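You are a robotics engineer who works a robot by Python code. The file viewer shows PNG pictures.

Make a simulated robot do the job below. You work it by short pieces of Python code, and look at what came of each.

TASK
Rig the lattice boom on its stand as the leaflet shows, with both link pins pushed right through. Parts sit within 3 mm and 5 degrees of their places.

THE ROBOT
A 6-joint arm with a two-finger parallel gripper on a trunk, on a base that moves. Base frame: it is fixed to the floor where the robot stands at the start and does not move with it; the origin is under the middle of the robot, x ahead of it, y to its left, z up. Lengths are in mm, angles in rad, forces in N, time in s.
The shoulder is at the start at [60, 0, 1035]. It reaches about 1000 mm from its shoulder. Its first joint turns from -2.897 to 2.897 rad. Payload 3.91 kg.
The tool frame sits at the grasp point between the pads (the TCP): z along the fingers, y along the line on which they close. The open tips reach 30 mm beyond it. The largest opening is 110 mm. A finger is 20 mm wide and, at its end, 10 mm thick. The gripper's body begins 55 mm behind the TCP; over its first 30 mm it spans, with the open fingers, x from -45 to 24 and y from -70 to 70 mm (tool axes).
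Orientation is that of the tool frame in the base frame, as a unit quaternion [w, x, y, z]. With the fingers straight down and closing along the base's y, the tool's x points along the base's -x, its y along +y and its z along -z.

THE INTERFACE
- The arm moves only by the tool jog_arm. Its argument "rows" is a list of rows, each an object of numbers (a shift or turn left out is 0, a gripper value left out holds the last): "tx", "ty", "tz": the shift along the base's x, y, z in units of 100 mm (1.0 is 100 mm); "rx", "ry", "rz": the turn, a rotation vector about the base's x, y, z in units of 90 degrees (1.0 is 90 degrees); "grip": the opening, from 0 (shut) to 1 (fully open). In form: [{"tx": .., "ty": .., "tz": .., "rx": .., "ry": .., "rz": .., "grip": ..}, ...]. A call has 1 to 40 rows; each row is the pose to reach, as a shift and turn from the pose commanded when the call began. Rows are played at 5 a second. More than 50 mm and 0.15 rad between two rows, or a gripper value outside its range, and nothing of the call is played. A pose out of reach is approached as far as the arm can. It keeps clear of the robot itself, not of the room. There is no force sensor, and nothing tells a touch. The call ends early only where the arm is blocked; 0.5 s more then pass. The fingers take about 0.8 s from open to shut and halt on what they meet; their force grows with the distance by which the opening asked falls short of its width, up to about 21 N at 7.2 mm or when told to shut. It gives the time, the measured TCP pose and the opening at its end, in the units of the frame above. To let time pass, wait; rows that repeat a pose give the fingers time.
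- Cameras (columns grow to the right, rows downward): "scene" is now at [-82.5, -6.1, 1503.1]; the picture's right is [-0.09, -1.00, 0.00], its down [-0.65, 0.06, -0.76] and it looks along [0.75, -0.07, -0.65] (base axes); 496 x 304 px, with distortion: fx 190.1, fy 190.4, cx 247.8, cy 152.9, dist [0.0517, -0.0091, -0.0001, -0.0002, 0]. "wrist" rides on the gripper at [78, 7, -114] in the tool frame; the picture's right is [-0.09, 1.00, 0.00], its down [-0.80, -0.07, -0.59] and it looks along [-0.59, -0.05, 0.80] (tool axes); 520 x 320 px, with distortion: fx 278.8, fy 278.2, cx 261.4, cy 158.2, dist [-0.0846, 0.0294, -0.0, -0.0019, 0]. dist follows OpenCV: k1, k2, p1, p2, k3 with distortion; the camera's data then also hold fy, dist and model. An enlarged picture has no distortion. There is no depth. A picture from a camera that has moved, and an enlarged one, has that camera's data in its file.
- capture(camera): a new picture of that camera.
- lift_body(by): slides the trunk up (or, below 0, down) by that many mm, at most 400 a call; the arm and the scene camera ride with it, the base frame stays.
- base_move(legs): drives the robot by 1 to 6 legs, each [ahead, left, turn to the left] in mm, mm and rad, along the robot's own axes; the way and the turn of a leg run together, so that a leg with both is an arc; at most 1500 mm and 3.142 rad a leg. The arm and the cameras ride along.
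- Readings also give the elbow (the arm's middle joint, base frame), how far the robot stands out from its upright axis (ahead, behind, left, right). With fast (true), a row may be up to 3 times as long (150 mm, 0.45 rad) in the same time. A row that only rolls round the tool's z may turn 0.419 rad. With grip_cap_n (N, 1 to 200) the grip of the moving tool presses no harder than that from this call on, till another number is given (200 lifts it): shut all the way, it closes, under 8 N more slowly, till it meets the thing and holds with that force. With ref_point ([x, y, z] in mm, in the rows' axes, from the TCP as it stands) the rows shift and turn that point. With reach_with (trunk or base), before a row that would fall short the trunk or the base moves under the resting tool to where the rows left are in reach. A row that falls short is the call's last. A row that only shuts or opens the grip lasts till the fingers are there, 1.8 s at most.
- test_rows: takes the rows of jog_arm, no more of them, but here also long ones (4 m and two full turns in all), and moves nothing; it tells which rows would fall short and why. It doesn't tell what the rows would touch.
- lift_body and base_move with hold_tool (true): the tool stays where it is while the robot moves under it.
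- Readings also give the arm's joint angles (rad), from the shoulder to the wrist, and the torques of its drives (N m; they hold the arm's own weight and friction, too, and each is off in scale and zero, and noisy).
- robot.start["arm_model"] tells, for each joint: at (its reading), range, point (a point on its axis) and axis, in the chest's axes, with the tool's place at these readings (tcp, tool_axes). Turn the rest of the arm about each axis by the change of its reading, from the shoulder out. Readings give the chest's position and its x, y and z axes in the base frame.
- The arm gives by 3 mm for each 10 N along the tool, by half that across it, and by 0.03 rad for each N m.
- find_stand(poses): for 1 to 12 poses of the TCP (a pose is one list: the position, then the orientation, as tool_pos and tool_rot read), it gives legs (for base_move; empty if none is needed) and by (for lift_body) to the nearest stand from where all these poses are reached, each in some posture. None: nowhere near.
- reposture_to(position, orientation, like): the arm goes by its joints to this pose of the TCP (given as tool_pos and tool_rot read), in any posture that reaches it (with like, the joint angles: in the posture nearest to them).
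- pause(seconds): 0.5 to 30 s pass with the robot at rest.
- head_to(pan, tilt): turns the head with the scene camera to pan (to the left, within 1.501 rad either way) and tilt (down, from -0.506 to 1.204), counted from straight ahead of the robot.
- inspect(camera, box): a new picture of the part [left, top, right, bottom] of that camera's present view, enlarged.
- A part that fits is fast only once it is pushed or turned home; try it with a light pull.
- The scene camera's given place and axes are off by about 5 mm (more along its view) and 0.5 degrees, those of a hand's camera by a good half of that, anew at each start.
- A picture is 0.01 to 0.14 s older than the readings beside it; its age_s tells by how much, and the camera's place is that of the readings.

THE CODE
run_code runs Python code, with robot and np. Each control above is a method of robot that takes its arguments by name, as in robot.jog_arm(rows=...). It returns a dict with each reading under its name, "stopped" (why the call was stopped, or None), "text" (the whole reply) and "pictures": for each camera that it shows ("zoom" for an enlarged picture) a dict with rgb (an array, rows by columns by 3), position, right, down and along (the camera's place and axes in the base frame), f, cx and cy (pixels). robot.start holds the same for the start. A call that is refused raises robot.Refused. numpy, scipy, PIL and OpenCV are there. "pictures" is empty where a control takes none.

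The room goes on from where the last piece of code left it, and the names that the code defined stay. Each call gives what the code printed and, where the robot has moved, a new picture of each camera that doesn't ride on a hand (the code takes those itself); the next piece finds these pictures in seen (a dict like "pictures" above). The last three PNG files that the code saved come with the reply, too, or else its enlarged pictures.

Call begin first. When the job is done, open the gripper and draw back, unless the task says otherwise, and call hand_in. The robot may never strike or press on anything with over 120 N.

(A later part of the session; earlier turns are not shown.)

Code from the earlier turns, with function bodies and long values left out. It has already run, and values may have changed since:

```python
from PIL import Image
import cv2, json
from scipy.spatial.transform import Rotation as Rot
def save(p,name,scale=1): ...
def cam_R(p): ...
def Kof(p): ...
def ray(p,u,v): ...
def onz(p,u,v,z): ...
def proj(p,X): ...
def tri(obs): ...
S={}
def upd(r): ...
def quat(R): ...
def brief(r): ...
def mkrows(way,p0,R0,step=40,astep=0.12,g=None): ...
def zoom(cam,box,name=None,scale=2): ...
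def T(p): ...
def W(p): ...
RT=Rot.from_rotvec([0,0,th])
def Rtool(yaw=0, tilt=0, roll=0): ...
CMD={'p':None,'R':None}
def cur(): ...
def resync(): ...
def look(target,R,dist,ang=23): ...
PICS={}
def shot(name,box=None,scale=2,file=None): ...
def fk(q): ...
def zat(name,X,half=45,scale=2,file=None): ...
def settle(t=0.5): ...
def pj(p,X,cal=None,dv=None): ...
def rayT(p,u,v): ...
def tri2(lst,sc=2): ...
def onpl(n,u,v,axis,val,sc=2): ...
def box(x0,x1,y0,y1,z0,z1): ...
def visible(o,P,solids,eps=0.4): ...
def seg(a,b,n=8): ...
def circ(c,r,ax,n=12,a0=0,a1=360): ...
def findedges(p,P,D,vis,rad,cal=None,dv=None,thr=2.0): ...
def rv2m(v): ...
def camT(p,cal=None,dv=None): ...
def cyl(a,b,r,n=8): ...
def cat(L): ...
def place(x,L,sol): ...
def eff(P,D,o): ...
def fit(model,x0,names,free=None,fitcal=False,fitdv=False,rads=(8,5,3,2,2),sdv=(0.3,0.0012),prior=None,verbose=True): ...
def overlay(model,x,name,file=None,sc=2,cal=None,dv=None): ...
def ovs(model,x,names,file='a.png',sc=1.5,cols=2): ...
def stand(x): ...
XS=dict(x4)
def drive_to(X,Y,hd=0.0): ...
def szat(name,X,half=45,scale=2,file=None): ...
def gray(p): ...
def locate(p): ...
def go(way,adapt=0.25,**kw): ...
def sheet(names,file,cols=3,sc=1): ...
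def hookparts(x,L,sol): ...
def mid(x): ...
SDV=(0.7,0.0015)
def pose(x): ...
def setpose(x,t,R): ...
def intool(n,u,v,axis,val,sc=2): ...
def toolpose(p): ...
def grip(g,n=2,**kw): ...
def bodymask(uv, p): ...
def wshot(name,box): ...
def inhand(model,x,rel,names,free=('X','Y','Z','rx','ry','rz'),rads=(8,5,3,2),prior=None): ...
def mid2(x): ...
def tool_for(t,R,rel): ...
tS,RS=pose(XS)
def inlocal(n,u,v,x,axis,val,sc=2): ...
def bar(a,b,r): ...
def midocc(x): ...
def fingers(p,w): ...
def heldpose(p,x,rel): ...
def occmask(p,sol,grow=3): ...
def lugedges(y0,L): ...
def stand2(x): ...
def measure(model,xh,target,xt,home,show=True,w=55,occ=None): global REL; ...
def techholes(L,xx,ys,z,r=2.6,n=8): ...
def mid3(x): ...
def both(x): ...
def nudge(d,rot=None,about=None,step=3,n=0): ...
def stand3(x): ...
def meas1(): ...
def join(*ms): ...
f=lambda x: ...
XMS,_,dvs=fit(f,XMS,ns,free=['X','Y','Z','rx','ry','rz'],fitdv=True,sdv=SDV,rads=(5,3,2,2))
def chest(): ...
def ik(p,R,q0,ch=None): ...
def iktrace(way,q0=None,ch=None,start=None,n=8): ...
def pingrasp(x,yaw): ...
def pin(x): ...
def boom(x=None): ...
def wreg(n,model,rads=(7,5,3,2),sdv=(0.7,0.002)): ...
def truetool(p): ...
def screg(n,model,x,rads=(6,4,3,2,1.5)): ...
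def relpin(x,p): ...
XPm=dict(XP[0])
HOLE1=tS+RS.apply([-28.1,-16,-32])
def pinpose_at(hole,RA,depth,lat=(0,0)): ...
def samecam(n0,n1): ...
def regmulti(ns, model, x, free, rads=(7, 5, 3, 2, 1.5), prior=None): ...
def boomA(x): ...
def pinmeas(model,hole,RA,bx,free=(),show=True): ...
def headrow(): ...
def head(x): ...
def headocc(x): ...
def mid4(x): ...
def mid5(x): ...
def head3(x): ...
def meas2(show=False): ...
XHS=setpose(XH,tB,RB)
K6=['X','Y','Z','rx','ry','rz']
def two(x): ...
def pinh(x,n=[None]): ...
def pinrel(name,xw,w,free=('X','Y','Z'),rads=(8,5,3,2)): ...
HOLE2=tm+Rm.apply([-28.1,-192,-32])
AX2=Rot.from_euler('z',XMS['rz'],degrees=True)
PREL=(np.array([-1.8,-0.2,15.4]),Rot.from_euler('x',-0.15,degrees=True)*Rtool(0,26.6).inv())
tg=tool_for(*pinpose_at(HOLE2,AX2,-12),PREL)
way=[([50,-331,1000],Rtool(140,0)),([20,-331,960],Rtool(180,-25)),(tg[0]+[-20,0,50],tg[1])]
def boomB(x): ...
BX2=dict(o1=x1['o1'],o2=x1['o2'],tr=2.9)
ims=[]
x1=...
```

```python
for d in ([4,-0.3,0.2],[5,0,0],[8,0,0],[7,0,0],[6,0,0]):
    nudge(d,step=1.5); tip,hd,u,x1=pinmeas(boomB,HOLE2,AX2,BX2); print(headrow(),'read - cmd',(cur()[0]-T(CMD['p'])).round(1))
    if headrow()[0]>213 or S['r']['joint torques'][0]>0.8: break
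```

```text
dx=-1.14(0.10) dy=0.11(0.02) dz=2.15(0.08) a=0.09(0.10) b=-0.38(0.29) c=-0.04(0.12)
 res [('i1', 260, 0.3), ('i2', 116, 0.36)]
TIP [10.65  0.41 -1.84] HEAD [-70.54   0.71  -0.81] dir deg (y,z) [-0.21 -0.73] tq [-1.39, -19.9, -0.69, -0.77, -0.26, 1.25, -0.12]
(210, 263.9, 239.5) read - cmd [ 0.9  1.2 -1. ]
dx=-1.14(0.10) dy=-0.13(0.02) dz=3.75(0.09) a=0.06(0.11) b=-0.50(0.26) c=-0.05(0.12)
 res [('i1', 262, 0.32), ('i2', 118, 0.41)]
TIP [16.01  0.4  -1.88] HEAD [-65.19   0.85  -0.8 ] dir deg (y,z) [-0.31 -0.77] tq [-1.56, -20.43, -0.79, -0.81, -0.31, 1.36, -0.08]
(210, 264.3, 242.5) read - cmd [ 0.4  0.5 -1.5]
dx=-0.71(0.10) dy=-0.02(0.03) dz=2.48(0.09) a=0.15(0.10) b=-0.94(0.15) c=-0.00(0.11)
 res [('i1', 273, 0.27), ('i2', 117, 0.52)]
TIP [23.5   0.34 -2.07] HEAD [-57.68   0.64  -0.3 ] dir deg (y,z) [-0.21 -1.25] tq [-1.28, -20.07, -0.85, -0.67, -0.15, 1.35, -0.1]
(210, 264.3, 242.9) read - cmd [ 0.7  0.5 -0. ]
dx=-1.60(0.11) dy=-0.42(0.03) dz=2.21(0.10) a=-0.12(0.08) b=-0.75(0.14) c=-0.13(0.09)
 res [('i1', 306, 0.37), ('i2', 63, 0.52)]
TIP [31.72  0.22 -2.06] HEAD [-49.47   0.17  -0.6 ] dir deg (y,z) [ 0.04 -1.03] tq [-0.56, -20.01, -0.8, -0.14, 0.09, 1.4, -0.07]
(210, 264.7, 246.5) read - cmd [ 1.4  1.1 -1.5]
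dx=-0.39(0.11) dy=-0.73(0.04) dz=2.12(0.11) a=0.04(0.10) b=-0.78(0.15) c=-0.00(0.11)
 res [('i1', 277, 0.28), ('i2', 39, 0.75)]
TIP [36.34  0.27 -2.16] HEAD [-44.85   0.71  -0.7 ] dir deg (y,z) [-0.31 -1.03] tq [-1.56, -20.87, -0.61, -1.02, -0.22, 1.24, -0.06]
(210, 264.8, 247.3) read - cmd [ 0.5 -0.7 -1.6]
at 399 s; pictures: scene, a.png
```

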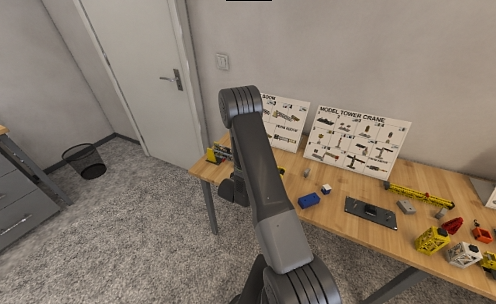

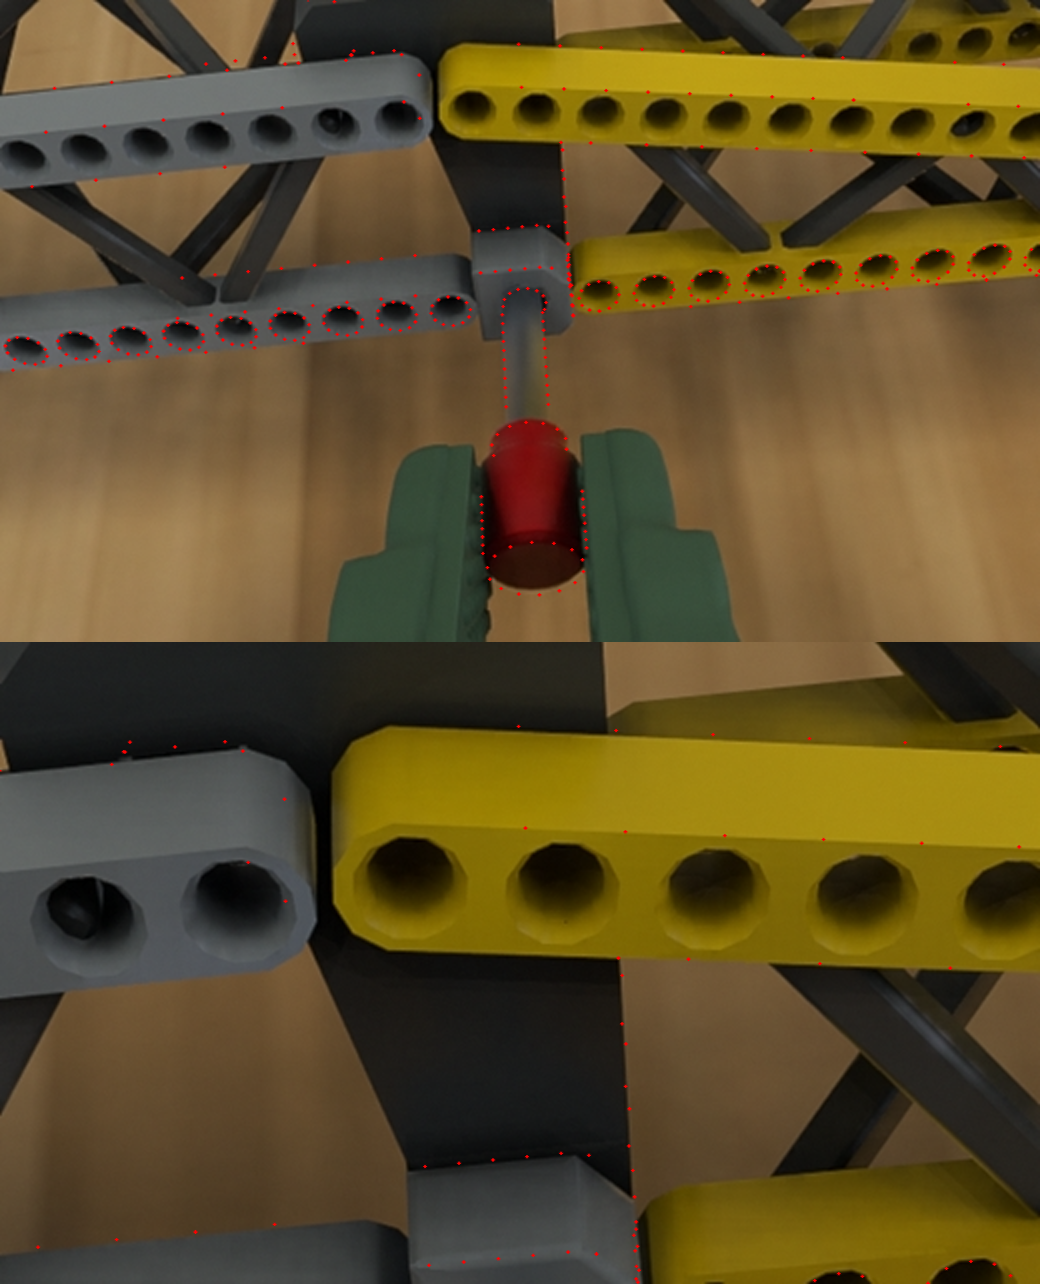

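```python
nudge([3,-0.2,0],rot=[0,-0.3,0],about=HOLE2+[8,0,0],step=1.5); tip,hd,u,x1=pinmeas(boomB,HOLE2,AX2,BX2); print(headrow())
for d in ([4,0,0],[4,0,0],[5,0,0],[5,0,0]):
    nudge(d,step=1.5); tip,hd,u,x1=pinmeas(boomB,HOLE2,AX2,BX2); print(headrow(),'read - cmd',(cur()[0]-T(CMD['p'])).round(1))
    if headrow()[0]>213 or S['r']['joint torques'][0]>0.8: break
```

```text
dx=0.16(0.18) dy=-0.17(0.05) dz=0.75(0.15) a=1.37(0.14) b=-0.49(0.18) c=-0.61(0.16)
 res [('i1', 176, 0.77), ('i2', 11, 0.38)]
TIP [38.46  0.32  0.75] HEAD [-42.73  -0.47   1.19] dir deg (y,z) [ 0.56 -0.31] tq [-1.96, -21.01, -0.78, -1.8, -0.57, 1.47, -0.11]
(210, 264.9, 247.3)
dx=0.44(0.10) dy=0.78(0.03) dz=1.45(0.11) a=-0.08(0.08) b=-0.64(0.14) c=-0.01(0.09)
 res [('i1', 280, 0.29), ('i2', 25, 0.36)]
TIP [42.97  0.05 -1.76] HEAD [-38.23  -0.29  -1.18] dir deg (y,z) [ 0.24 -0.41] tq [-1.34, -20.67, -0.31, -0.49, 0.02, 1.38, -0.06]
(210, 264.7, 246.2) read - cmd [ 0.  -1.  -0.5]
dx=-0.07(0.13) dy=0.41(0.03) dz=2.94(0.13) a=-0.49(0.10) b=-0.26(0.17) c=-0.15(0.10)
 res [('i1', 278, 0.41), ('i2', 40, 0.47)]
TIP [46.1   0.52 -0.81] HEAD [-35.1    0.01  -0.81] dir deg (y,z) [0.36 0.  ] tq [-0.87, -20.94, -0.22, -0.92, 0.03, 1.44, -0.04]
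(210, 265.0, 248.4) read - cmd [0.2 0.8 0. ]
dx=0.62(0.14) dy=-0.40(0.04) dz=1.97(0.14) a=-0.33(0.11) b=-0.37(0.21) c=-0.64(0.10)
 res [('i1', 207, 0.48), ('i2', 19, 0.35)]
TIP [51.73  0.85 -1.12] HEAD [-29.47  -0.08  -0.88] dir deg (y,z) [ 0.66 -0.17] tq [-1.21, -21.11, -0.36, -1.65, -0.22, 1.36, -0.13]
(210, 265.4, 249.4) read - cmd [ 0.7 -0.5 -1.6]
dx=-0.15(0.13) dy=0.79(0.05) dz=1.95(0.14) a=1.30(0.11) b=-0.48(0.17) c=-0.25(0.11)
 res [('i1', 175, 0.55), ('i2', 8, 0.71)]
TIP [56.47  0.79 -0.88] HEAD [-24.73   0.46  -0.52] dir deg (y,z) [ 0.23 -0.25] tq [-2.08, -21.55, -0.46, -2.04, -0.51, 1.41, -0.13]
(210, 264.9, 247.9) read - cmd [-0.5  1.6 -0.9]
at 407 s; pictures: scene, a.png
```

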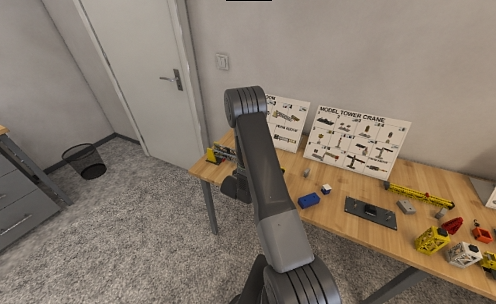

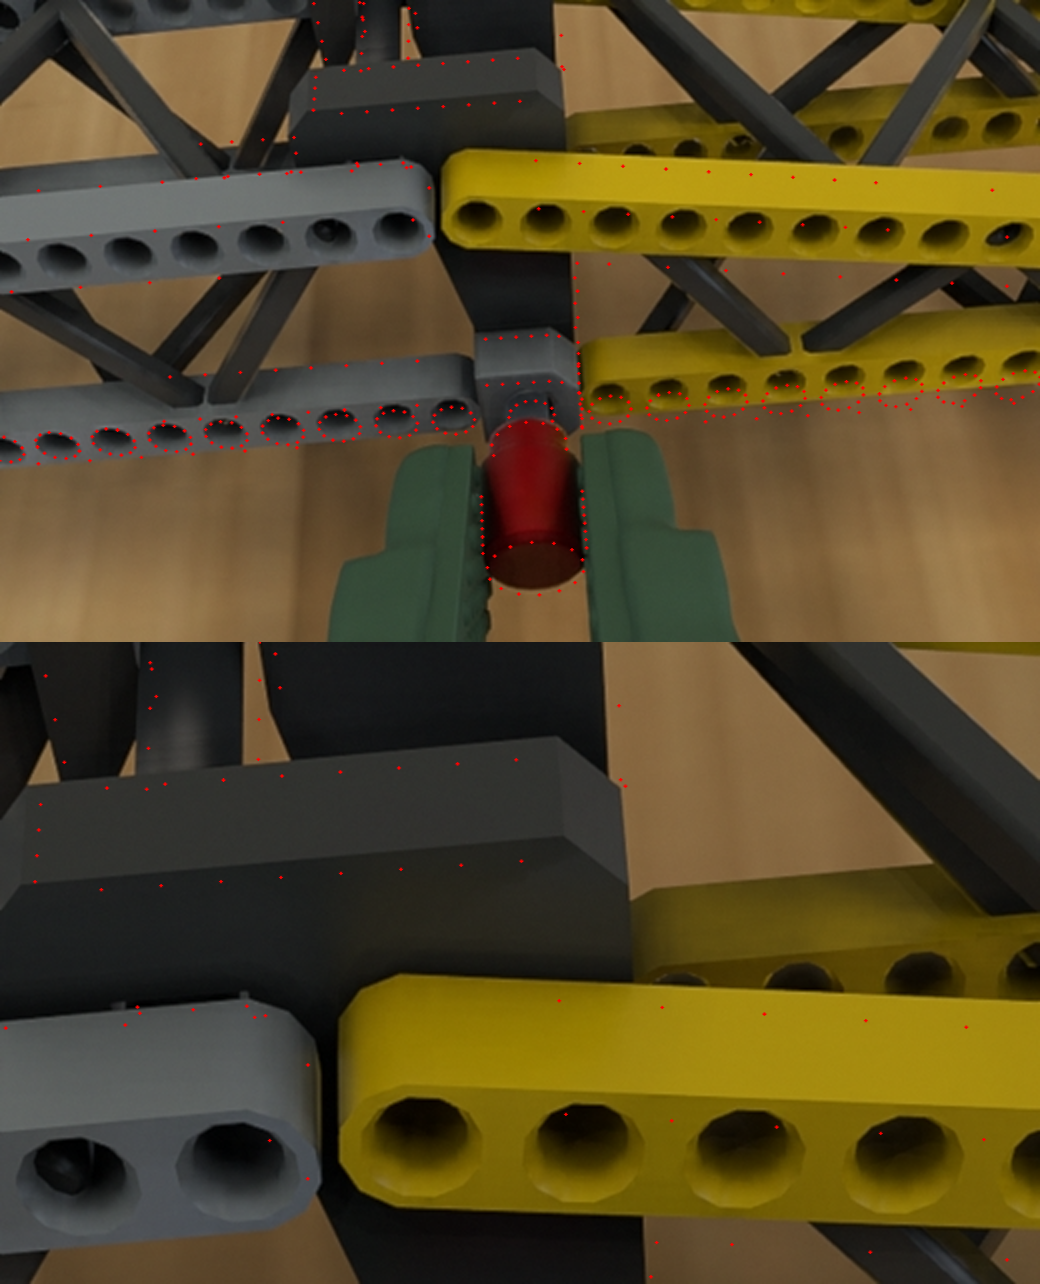

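```python
def pinmeas(model,hole,RA,bx,free=(),show=True,d0=(0,0,0)):
    wshot('i1',[140,0,380,148]); wshot('i2',[210,55,310,117]); samecam('i1','i2')
    p=PICS['i1']; xp=heldpose(p,XPm,PREL)
    for n in ('i1','i2'): PICS[n]['mask']=occmask(PICS[n],fingers(p,13)+pin(xp)[2],3)
    x0=dict(bx); x0.update(dx=d0[0],dy=d0[1],dz=d0[2],a=0,b=0,c=0,_c=hole)
    x1,m=regmulti(['i1','i2'],model,x0,list(free),rads=(10,7,5,3,2,1.5),prior=dict(a=6,c=4))
    Rr=Rot.from_rotvec(np.radians([x1['a'],x1['b'],x1['c']]))*RA; h=hole+[x1['dx'],x1['dy'],x1['dz']]
    t,R=pose(xp); u=Rr.inv().apply(R.apply([0,0,-1])); hd=Rr.inv().apply(t-h); tip=hd+u*XPm['Lp']
    print('TIP',tip.round(2),'HEAD',hd.round(2),'dir deg (y,z)',np.degrees(u[1:]).round(2),'tq',S['r']['joint torques'])
    if show:
        f=lambda x:join(m(x),pin(xp)); Image.fromarray(np.vstack([overlay(f,x1,'i1'),cv2.resize(PICS['i2']['rgb'],None,fx=2,fy=2,interpolation=cv2.INTER_CUBIC)])).save('a.png')
    return tip,hd,u,x1
for d in ([3,-0.3,0],[1.5,0,0],[1.5,0,0],[1,0,0]):
    nudge(d,step=1); tip,hd,u,x1=pinmeas(boomB,HOLE2,AX2,BX2,d0=(0,0,1.8)); print(headrow(),'cmd',T(CMD['p']).round(1),'read - cmd',(cur()[0]-T(CMD['p'])).round(1))
    if headrow()[0]>213 or S['r']['joint torques'][5]>1.7: break
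```

```text
dx=-0.75(0.08) dy=-0.19(0.03) dz=3.30(0.10) a=-0.06(0.09) b=-0.72(0.14) c=0.31(0.08)
 res [('i1', 278, 0.31), ('i2', 67, 0.37)]
TIP [58.41  0.2  -2.11] HEAD [-22.79   0.55  -1.34] dir deg (y,z) [-0.24 -0.54] tq [-1.42, -21.36, -0.47, -1.19, -0.14, 1.31, -0.16]
(209, 265.1, 248.5) cmd [  90.3 -330.9  820.9] read - cmd [ 0.7  1.1 -1. ]
dx=0.30(0.09) dy=1.01(0.03) dz=2.50(0.10) a=-0.09(0.09) b=-0.78(0.13) c=0.32(0.08)
 res [('i1', 261, 0.37), ('i2', 59, 0.4)]
TIP [60.38  0.18 -2.11] HEAD [-20.81   0.25  -1.25] dir deg (y,z) [-0.05 -0.6 ] tq [-1.18, -21.65, -0.58, -0.94, -0.04, 1.37, -0.15]
(209, 264.8, 247.0) cmd [  91.8 -330.9  820.9] read - cmd [-0.2  1.4 -0.6]
dx=0.55(0.08) dy=-0.31(0.03) dz=2.43(0.10) a=-0.17(0.09) b=-0.89(0.14) c=0.37(0.08)
 res [('i1', 253, 0.37), ('i2', 49, 0.66)]
TIP [61.75  0.15 -2.08] HEAD [-19.44   0.57  -1.32] dir deg (y,z) [-0.3  -0.53] tq [-1.48, -21.61, -0.79, -2.08, -0.22, 1.28, -0.08]
(210, 265.4, 249.8) cmd [  93.3 -330.9  820.9] read - cmd [-0.1  0.5 -0.4]
dx=0.66(0.08) dy=-0.38(0.03) dz=2.08(0.10) a=-0.12(0.09) b=-0.84(0.13) c=0.34(0.08)
 res [('i1', 257, 0.4), ('i2', 48, 0.5)]
TIP [61.78  0.22 -1.99] HEAD [-19.42   0.49  -1.39] dir deg (y,z) [-0.19 -0.42] tq [-0.92, -20.79, -1.07, -1.89, -0.04, 1.21, -0.07]
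(210, 264.9, 247.9) cmd [  94.3 -330.9  820.9] read - cmd [-1.   0.5 -0.9]
at 411 s; pictures: scene, a.png
```

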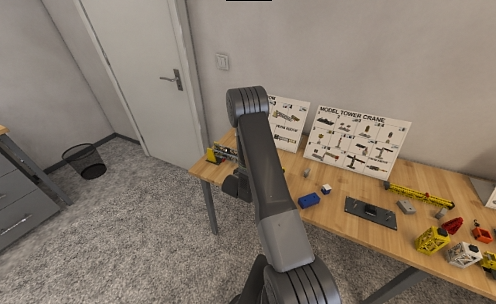

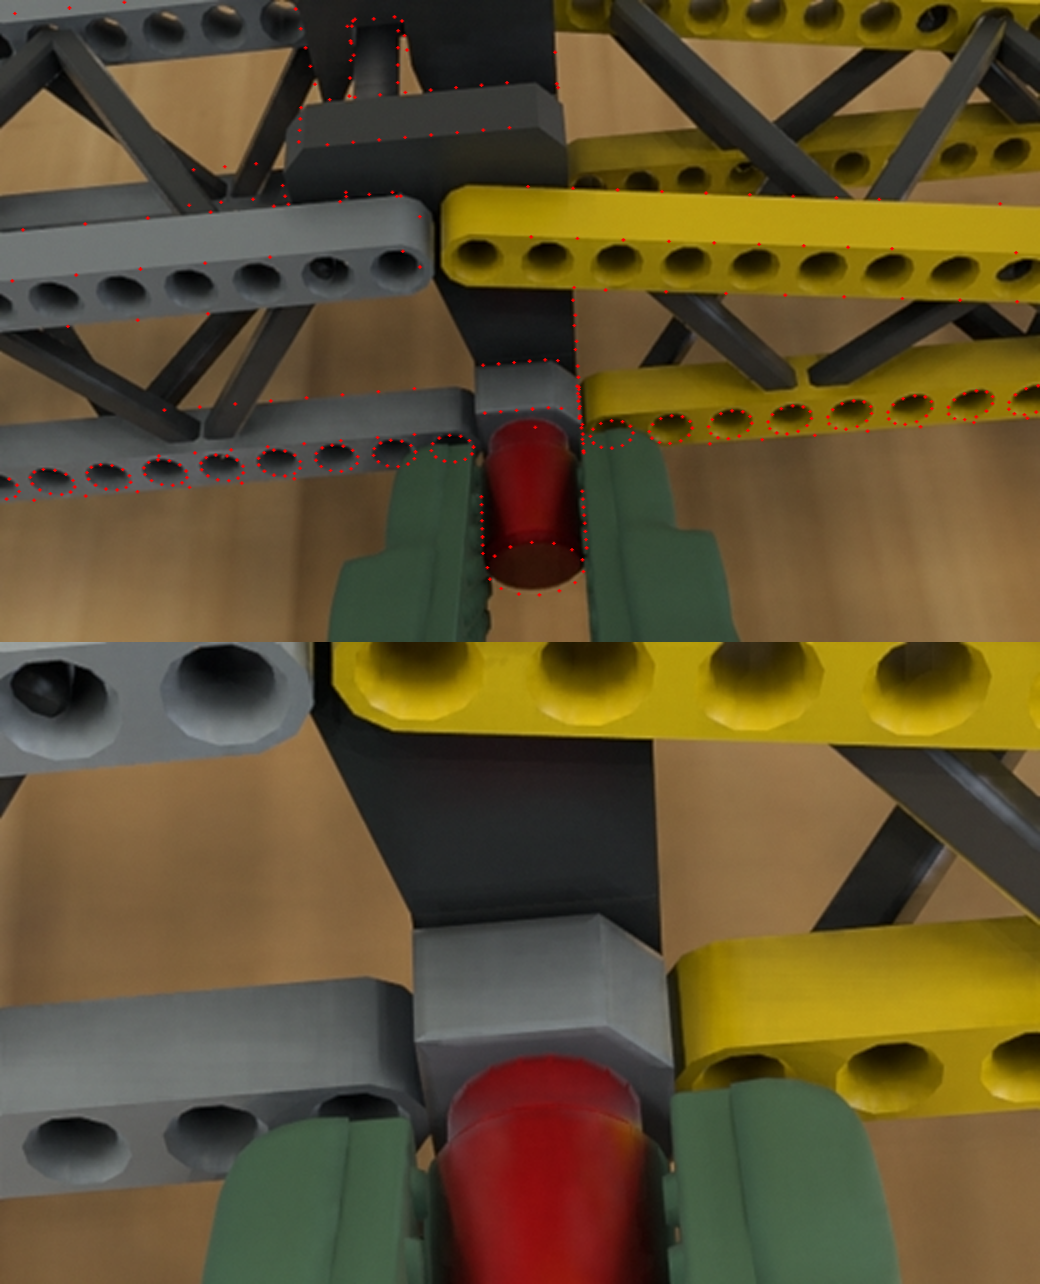

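```python
nudge([-0.5,0,0],step=1); grip(0.16); grip(0.3)
nudge([-30,0,6],step=6)
R=RT.inv()*CMD['R']
go([([30,-331,890],R),([30,-331,970],Rtool(180,-25))],astep=0.1,g=0.3)
go([([100,-331,1000],Rtool(130,0))],g=1.0)
# camera straight above the collar of each pin
def above(pt,yaw,dist=270):
    R=Rtool(yaw,-23); return look(pt,R,dist)
go([above(HOLE2,90)]); zat('v2',HOLE2+[18,0,0],60,file='a.png')
go([above(HOLE1+[0,-12,0],90)]); zat('v3',HOLE1+[18,0,0],60,file='b.png')
```

```text
width 18.1 None
width 32.6 None
at [  30.1 -327.9  968.3] err [ 0.1  3.1 -1.7] [0.09 0.24 0.4 ] w 32.6 stop None q [-0.925, 0.572, 0.0, 1.808, -0.651, 0.588, -1.7]
at [ 100.4 -332.3 1000.5] err [ 0.4 -1.3  0.5] [ 0.11 -0.12 -0.15] w 109.9 stop None q [-0.714, 0.7, 0.0, 1.283, -0.002, 1.155, -1.545]
at [ 121.3 -303.2  945.3] err [-0.3  0.3  0.5] [-0.15 -0.05  0.13] w 109.9 stop None q [-0.815, 0.962, 0.0, 1.063, -0.274, 1.422, -0.668]
at [ 123.7 -134.5  945.5] err [ 2.4  5.1 -1. ] [-0.    0.01  0.12] w 109.9 stop None q [-0.965, 1.299, 0.0, 0.351, -0.23, 1.822, -0.621]
at 427 s; pictures: scene, a.png, b.png
```

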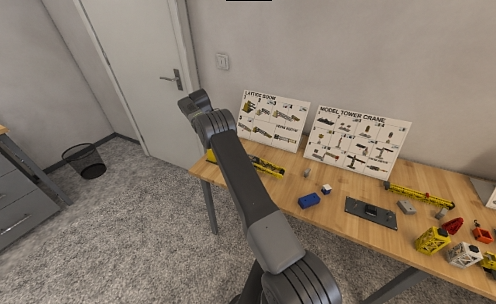

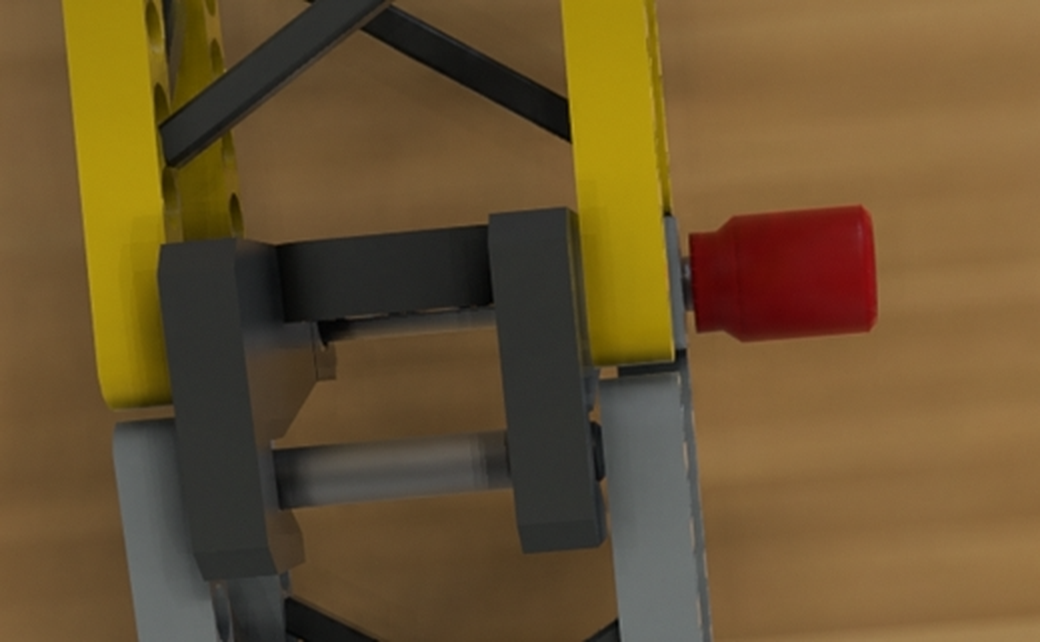

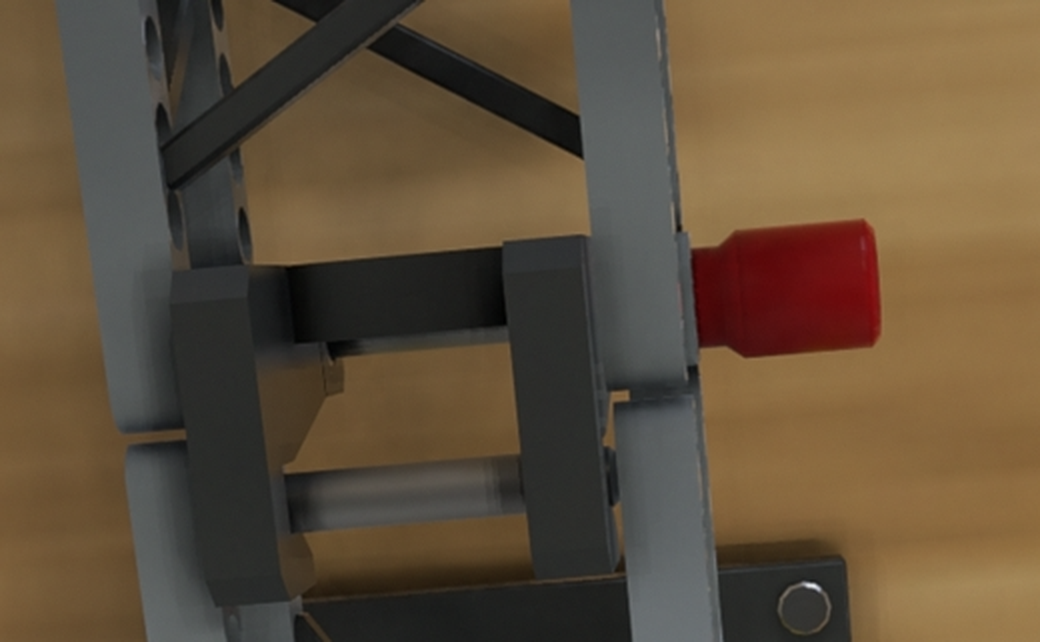

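```python
print('head end',onpl('v2',875,268,2,810.6),'collar',onpl('v2',691,283,2,810.6),'eye',onpl('v2',682,283,2,817.5))
he=onpl('v2',875,268,2,810.6)
Rp=Rtool(180,-63); tipoff=Rp.apply([9,0,29.7]); print(tipoff)
pc=np.array([he[0],HOLE2[1],810.8])-tipoff
go([([100,-250,1000],Rtool(120,0)),([50,-331,1000],Rtool(140,0))],g=0.0)
go([([20,-331,960],Rtool(180,-25)),(pc+[-45,0,50],Rp)],astep=0.1)
go([(pc+[-20,0,0],Rp)],step=12); go([(pc+[-5,0,0],Rp)],step=5)
print(S['r']['gripper_width']); wshot('i2',[200,30,330,140]); save(PICS['i2'],'a.png',2)
```

```text
head end [ 105.7  -331.36  810.6 ] collar [ 125.97 -331.49  810.6 ] eye [ 126.72 -331.49  817.5 ]
[30.549 -0.    -5.464]
at [  51.8 -328.7  999.3] err [ 1.8  2.3 -0.7] [ 0.47 -0.21 -0.18] w 0.0 stop None q [-0.778, 0.623, 0.0, 1.421, 0.003, 1.089, -1.656]
at [  28.3 -333.8  868. ] err [-1.9 -3.1  1.7] [ 0.08 -0.12  0.28] w 0.0 stop None q [-0.88, 0.974, 0.0, 2.063, -2.217, 1.037, -0.091]
at [  54.2 -333.7  815.4] err [-1.  -2.9 -0.9] [0.06 0.04 0.44] w 0.0 stop None q [-0.819, 1.117, 0.0, 1.972, -2.3, 1.066, -0.044]
at [  69.8 -332.3  816.5] err [-0.4 -1.6  0.2] [-0.2   0.01 -0.31] w 0.0 stop None q [-0.798, 1.117, 0.0, 1.937, -2.299, 1.042, -0.073]
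0.0
at 437 s; pictures: scene, a.png
```

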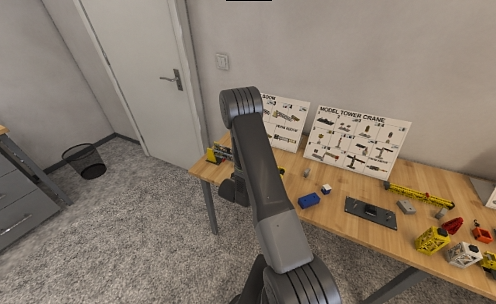

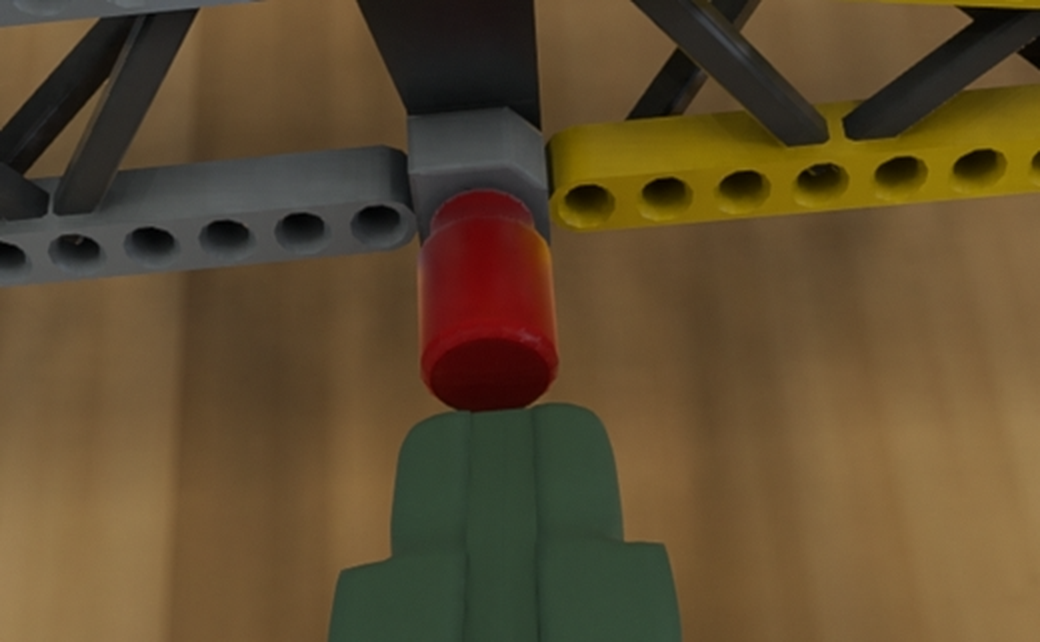

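```python
ims=[]
def snap():
    wshot('i2',[215,40,305,110]); ims.append(PICS['i2']['rgb'][:320,130:390]); print('cmd',T(CMD['p']).round(1),'read',cur()[0].round(1),'tq',S['r']['joint torques'])
nudge([3,0.9,0],step=1.5); snap()
for k in range(4):
    nudge([1.3,0,0],step=1); snap()
    if S['r']['joint torques'][0]>0.5: break
Image.fromarray(cv2.resize(np.hstack(ims),None,fx=1.3,fy=1.3,interpolation=cv2.INTER_CUBIC)).save('a.png')
```

```text
cmd [  73.  -330.1  816.3] read [  74.7 -330.5  817.3] tq [-0.72, -20.6, -0.53, -0.36, 0.0, 1.22, -0.07]
cmd [  74.3 -330.1  816.3] read [  73.9 -330.1  816.6] tq [-0.76, -20.7, -0.72, -1.03, -0.07, 1.2, -0.11]
cmd [  75.6 -330.1  816.3] read [  74.8 -330.   816.1] tq [-1.44, -21.25, -0.63, -1.34, -0.09, 1.26, -0.09]
cmd [  76.9 -330.1  816.3] read [  76.  -330.4  817.3] tq [0.13, -20.94, 0.19, -1.38, 0.17, 1.28, -0.17]
cmd [  78.2 -330.1  816.3] read [  76.2 -330.4  817.3] tq [-0.59, -20.82, -0.7, -1.87, 0.05, 1.32, -0.12]
at 443 s; pictures: scene, a.png
```

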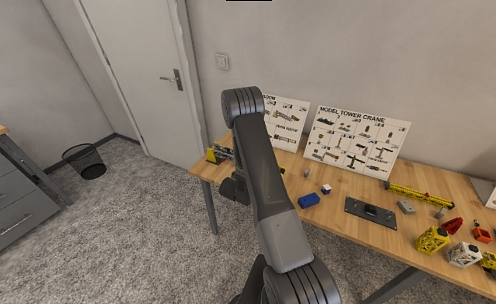

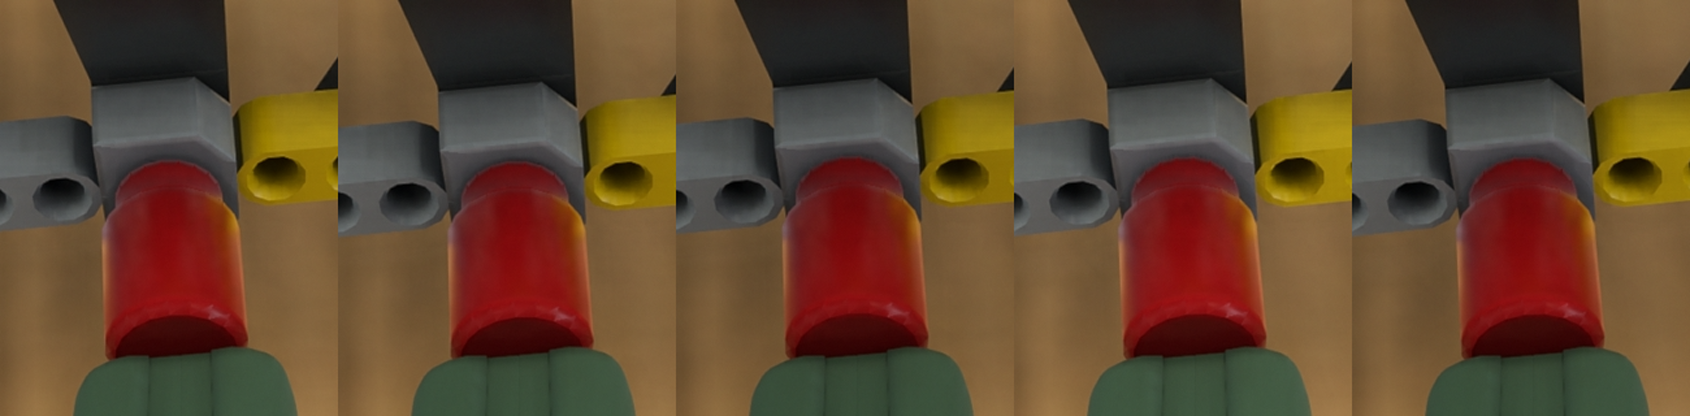

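```python
nudge([-8,0,0],step=2); nudge([-25,0,8],step=8)
go([([30,-331,890],Rp),([30,-331,970],Rtool(180,-25))],astep=0.1,quiet=True)
go([([100,-331,1000],Rtool(130,0))],g=1.0,quiet=True)
go([above(HOLE2,90)],quiet=True); zat('v2',HOLE2+[18,0,0],60,scale=0)
go([above(HOLE2+[58,0,0],90)],quiet=True); zat('v4',HOLE2+[38,0,0],60,scale=0)
go([above(HOLE1+[0,-30,0],90)],quiet=True); zat('v3',HOLE1+[18,0,0],60,scale=0)
go([above(HOLE1+[58,-50,0],90)],quiet=True); zat('v5',HOLE1+[38,0,0],60,scale=0)
sheet(['v4','v2','v5','v3'],'a.png',2,1.5)
```

```text
at 458 s; pictures: scene, a.png
```

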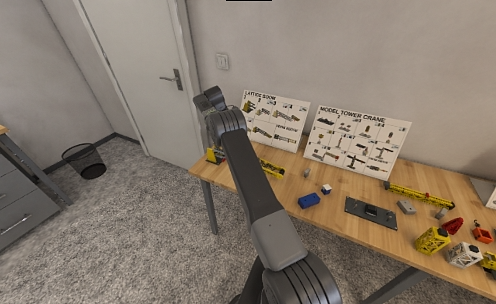

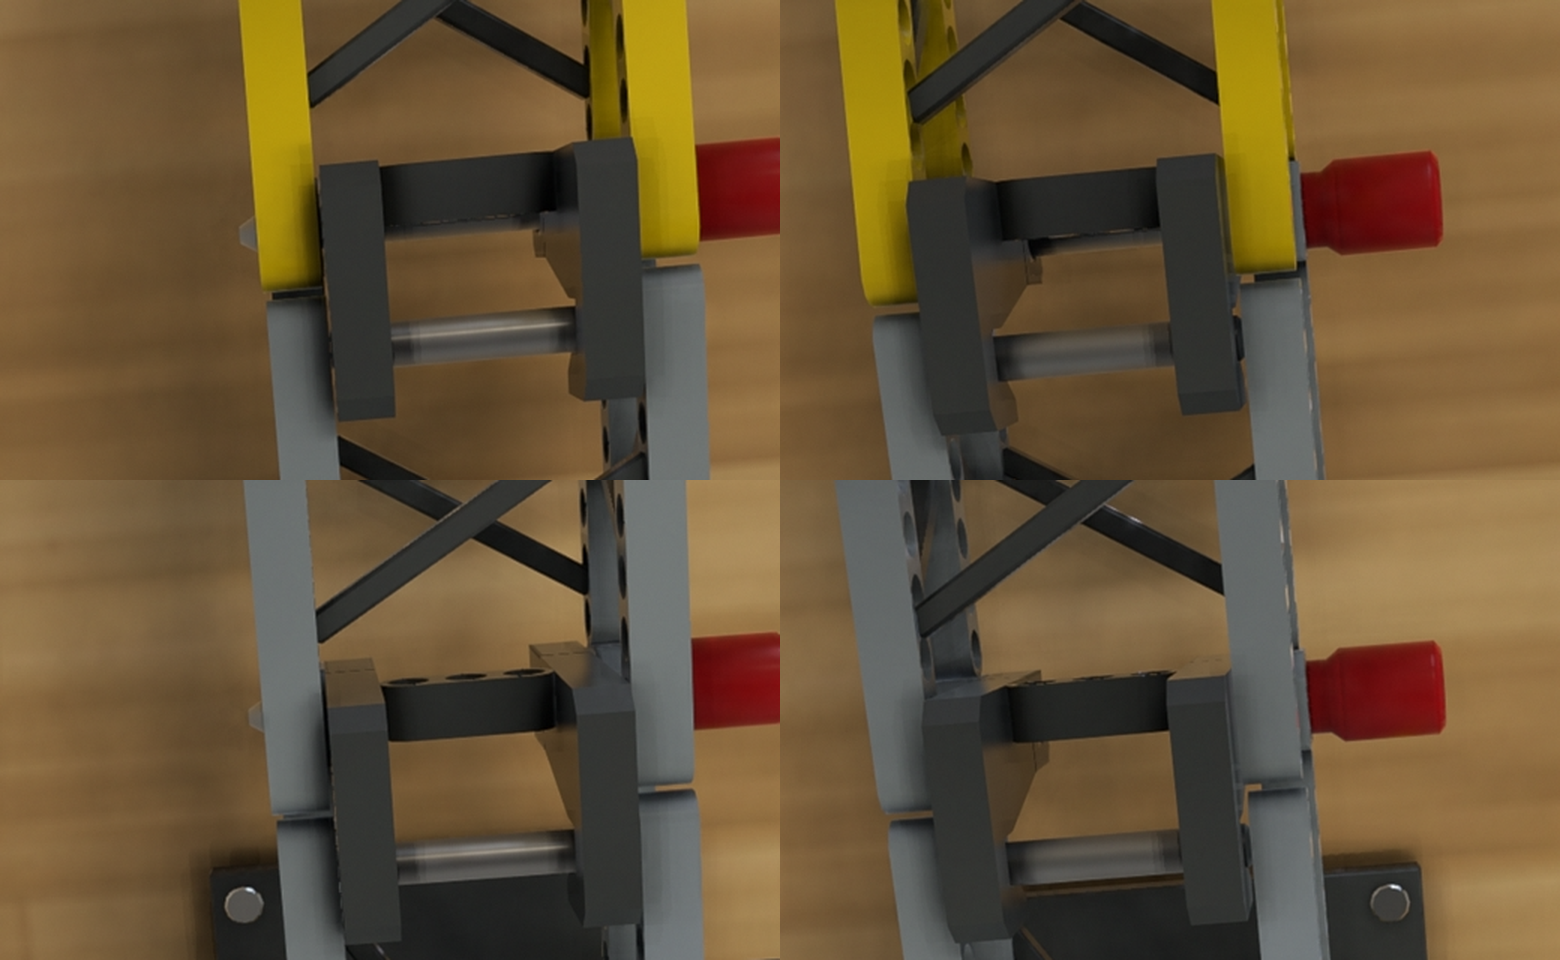

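```python
def survey():
    global XMS,XHS
    ns=[]
    for i,(c,y,t,dd) in enumerate([([153,-170,830],60,5,350),([153,-200,830],0,-5,390),([153,-200,830],0,20,380),([153,-330,830],0,-20,370),([153,-340,830],0,15,370),([153,-340,830],80,-10,370)]):
        go(look(c,Rtool(y,t),dd),quiet=True); n='n%d'%i; p=zat(n,c,150,scale=0); p['mask']=occmask(p,fingers(p,110)); ns.append(n)
    def three(x): return join(two(x),stand2(XS))
    x={**{'m'+k:XMS[k] for k in K6},**{'h'+k:XHS[k] for k in K6}}
    x,_,dvs=fit(three,x,ns,fitdv=True,sdv=SDV,rads=(7,5,3,2,2))
    for n,dv in zip(ns,dvs): PICS[n]['dv']=dv
    XMS.update({k:x['m'+k] for k in K6}); XHS.update({k:x['h'+k] for k in K6})
    tm,Rm=pose(XMS); th_,Rh=pose(XHS); loc=lambda q:RS.inv().apply(q-tS)
    print('mid origin',loc(tm),'mid end',loc(tm+Rm.apply([0,-176,0]))-[0,-176,0])
    for yy in (0,-80,-150): print('head',yy,loc(th_+Rh.apply([0,yy,0]))-[0,-176+yy,0])
    ovs(three,x,ns,'a.png')
survey()
```

```text
mX=153.23(0.11) mY=-139.15(0.13) mZ=844.74(0.22) mrx=0.58(0.10) mry=-0.25(0.11) mrz=0.15(0.06) hX=154.13(0.17) hY=-315.24(0.14) hZ=842.95(0.32) hrx=0.80(0.16) hry=-0.48(0.16) hrz=0.01(0.08)
 res [('n0', 378, 0.24), ('n1', 524, 0.27), ('n2', 556, 0.31), ('n3', 445, 0.25), ('n4', 392, 0.3), ('n5', 354, 0.16)]
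 dv [0.25 0.83 1.   0.97 0.28 0.26]
mid origin [ 0.077 -0.288  0.626] mid end [ 0.337 -0.279 -1.155]
head 0 [ 0.764 -0.382 -1.171]
head -80 [ 0.694 -0.374 -2.293]
head -150 [ 0.633 -0.367 -3.274]
at 473 s; pictures: scene, a.png
```

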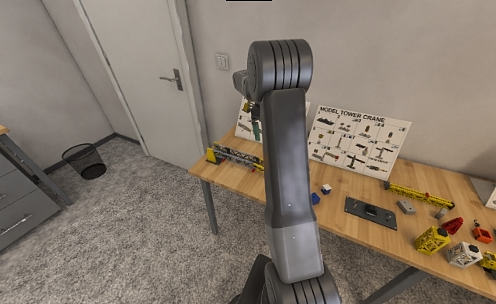

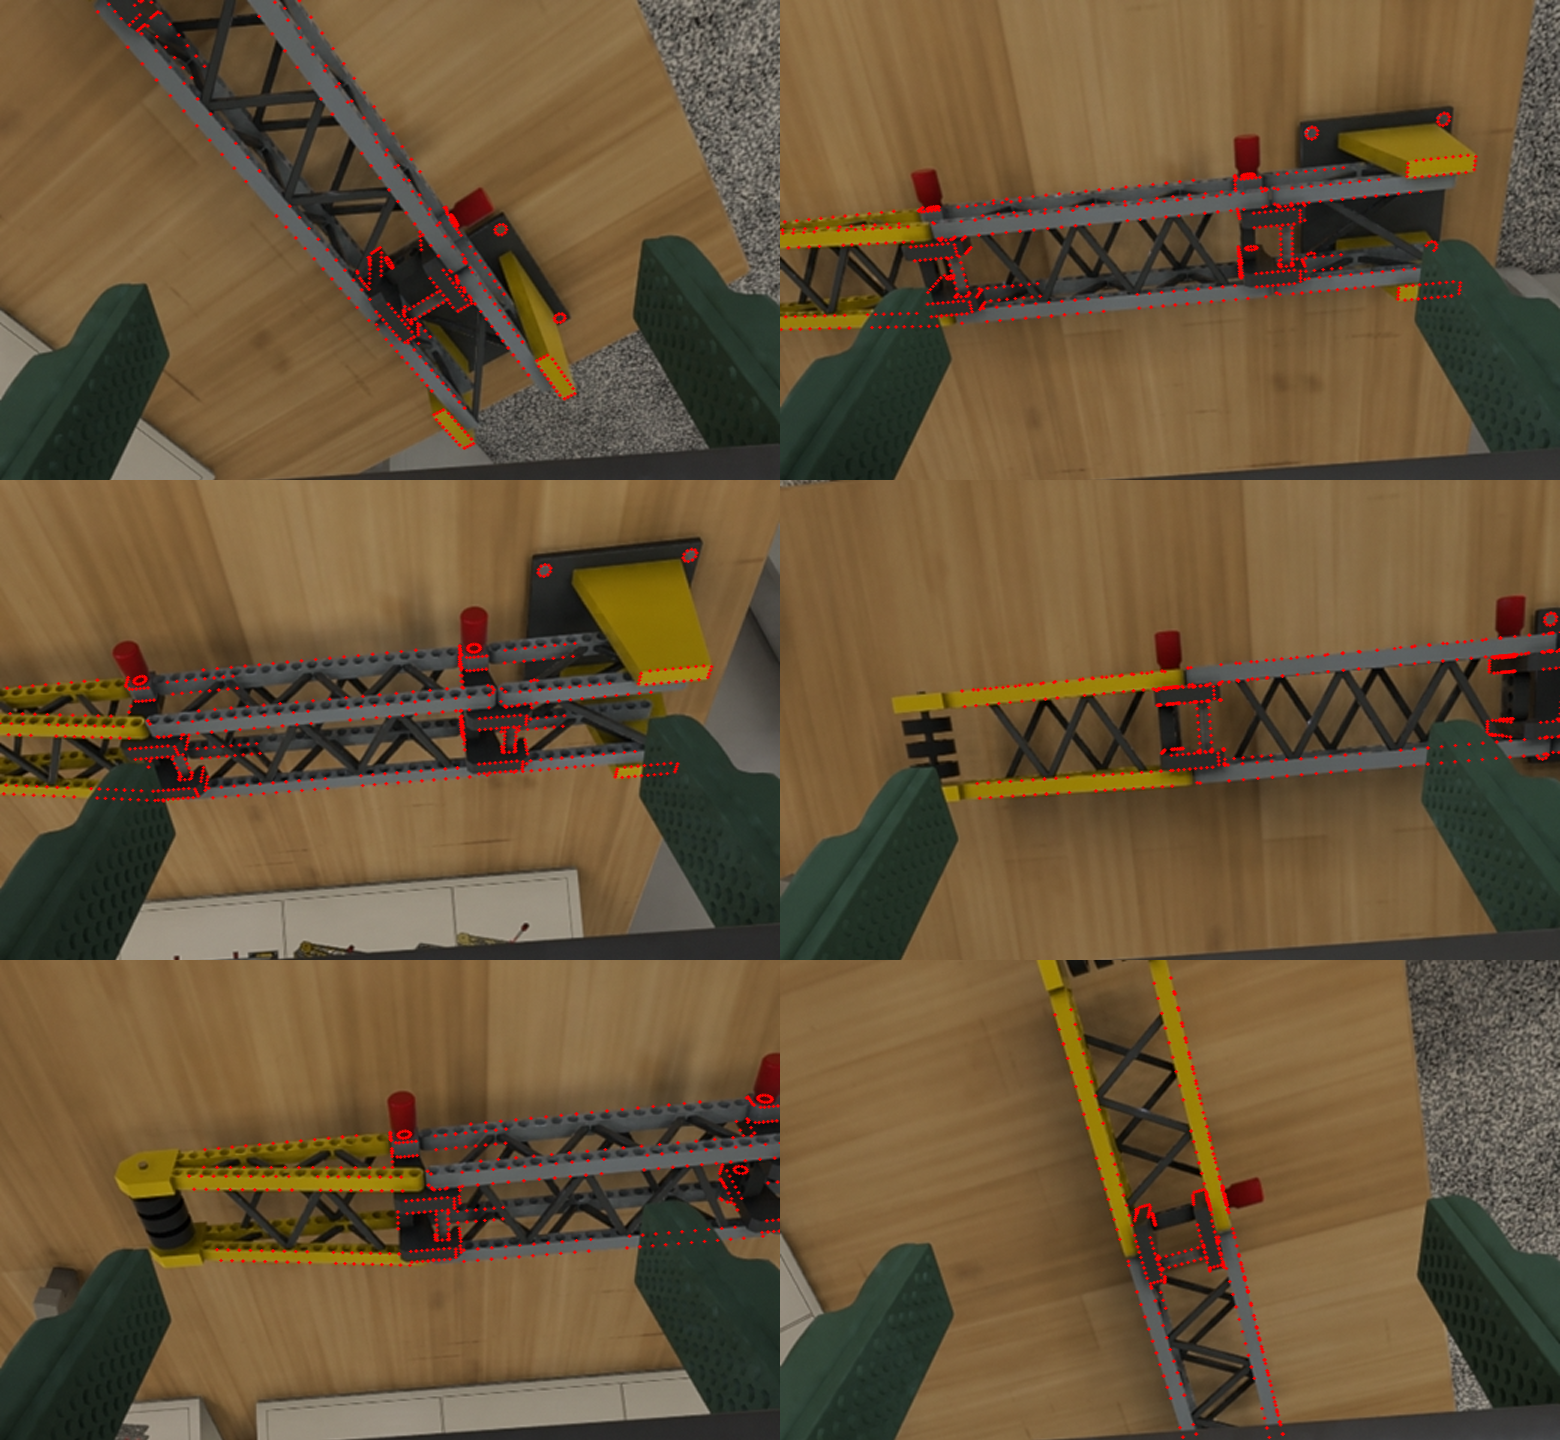

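```python
go([([60,-380,1090],Rtool(40,0)),([-60,-250,1110],Rtool(50,0))],quiet=True)
go([([-260,-80,1100],Rtool(75,0)),([-370,90,1060],Rtool(85,0))],quiet=True)
settle(5)
robot.head_to(pan=0.0,tilt=0.7)
szat('f1',[200,-330,850],75,file='a.png',scale=2.5)
szat('f2',[250,-950,800],85,file='b.png',scale=2.5)
print(S['r']['gripper_width'],cur()[0])
```

```text
109.8 [-370.23    91.325 1062.   ]
at 487 s; pictures: scene, a.png, b.png
```

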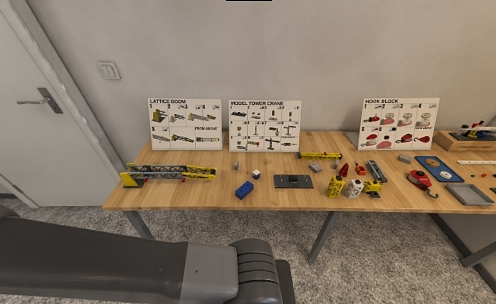

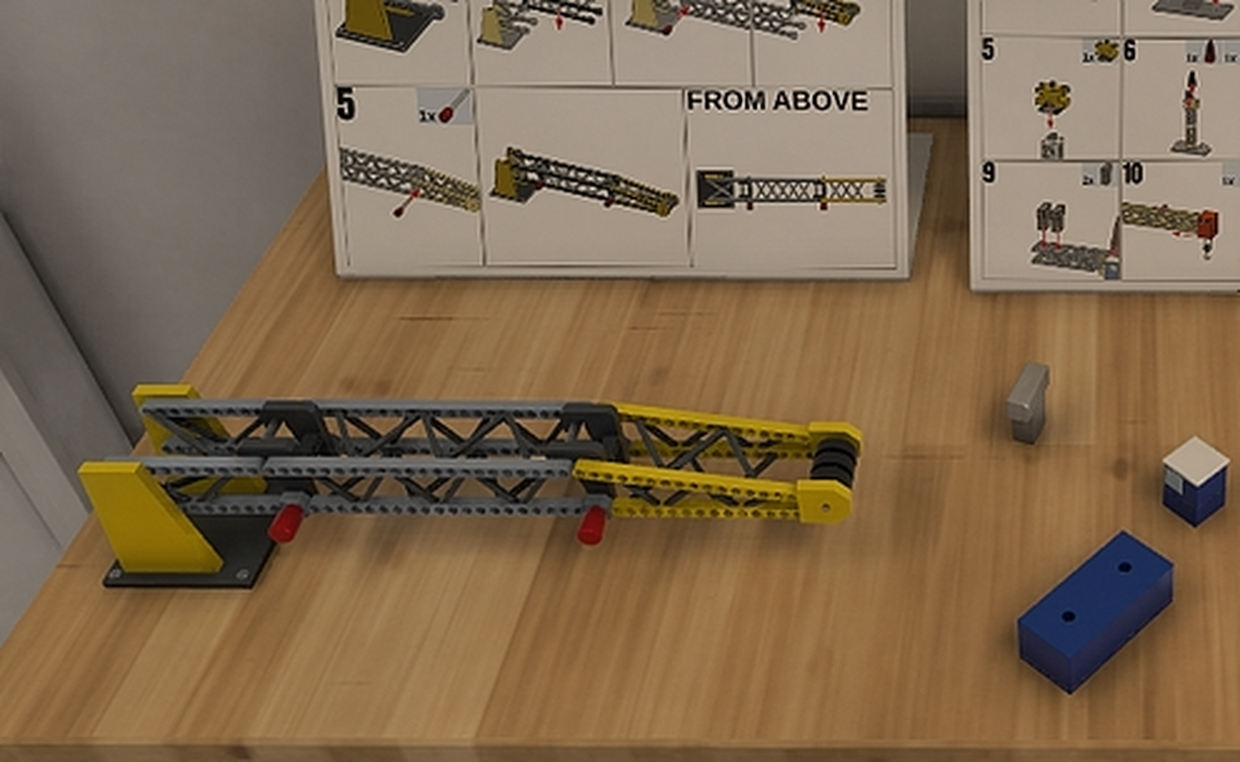

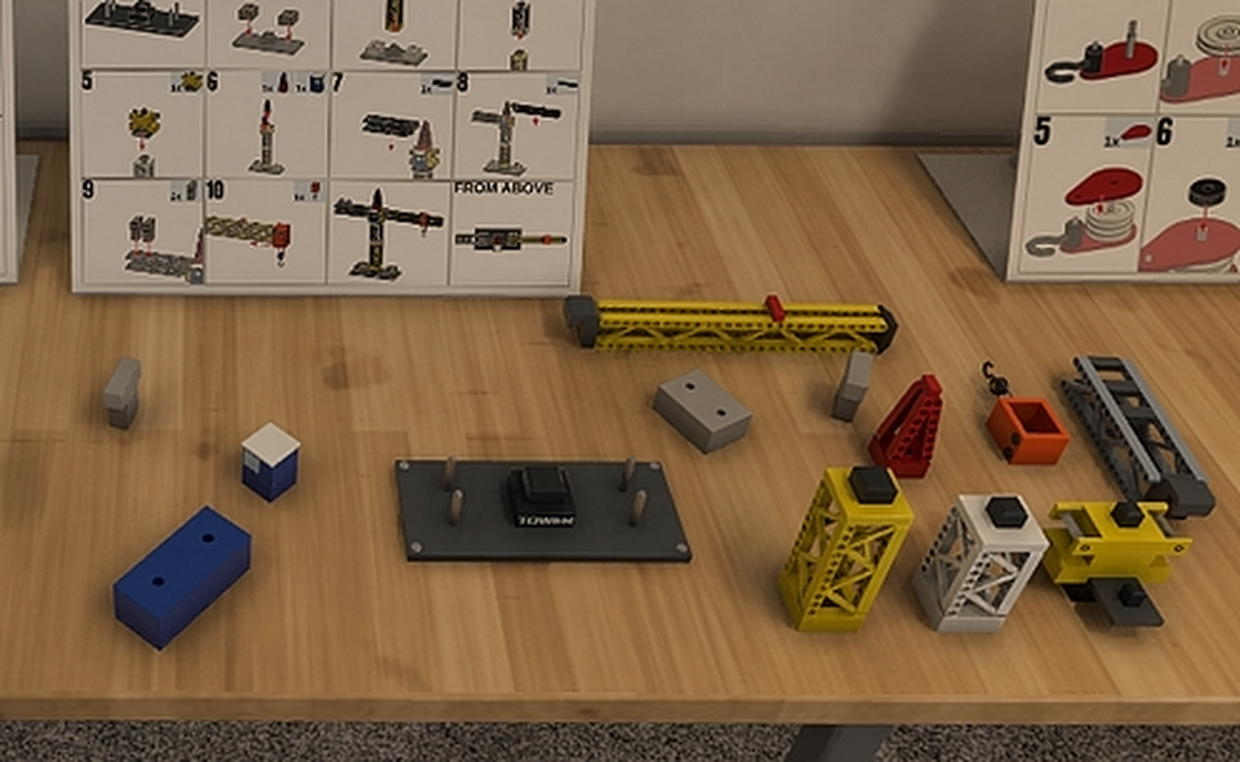

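Request:
hand_in()

```text
Handed in.
```

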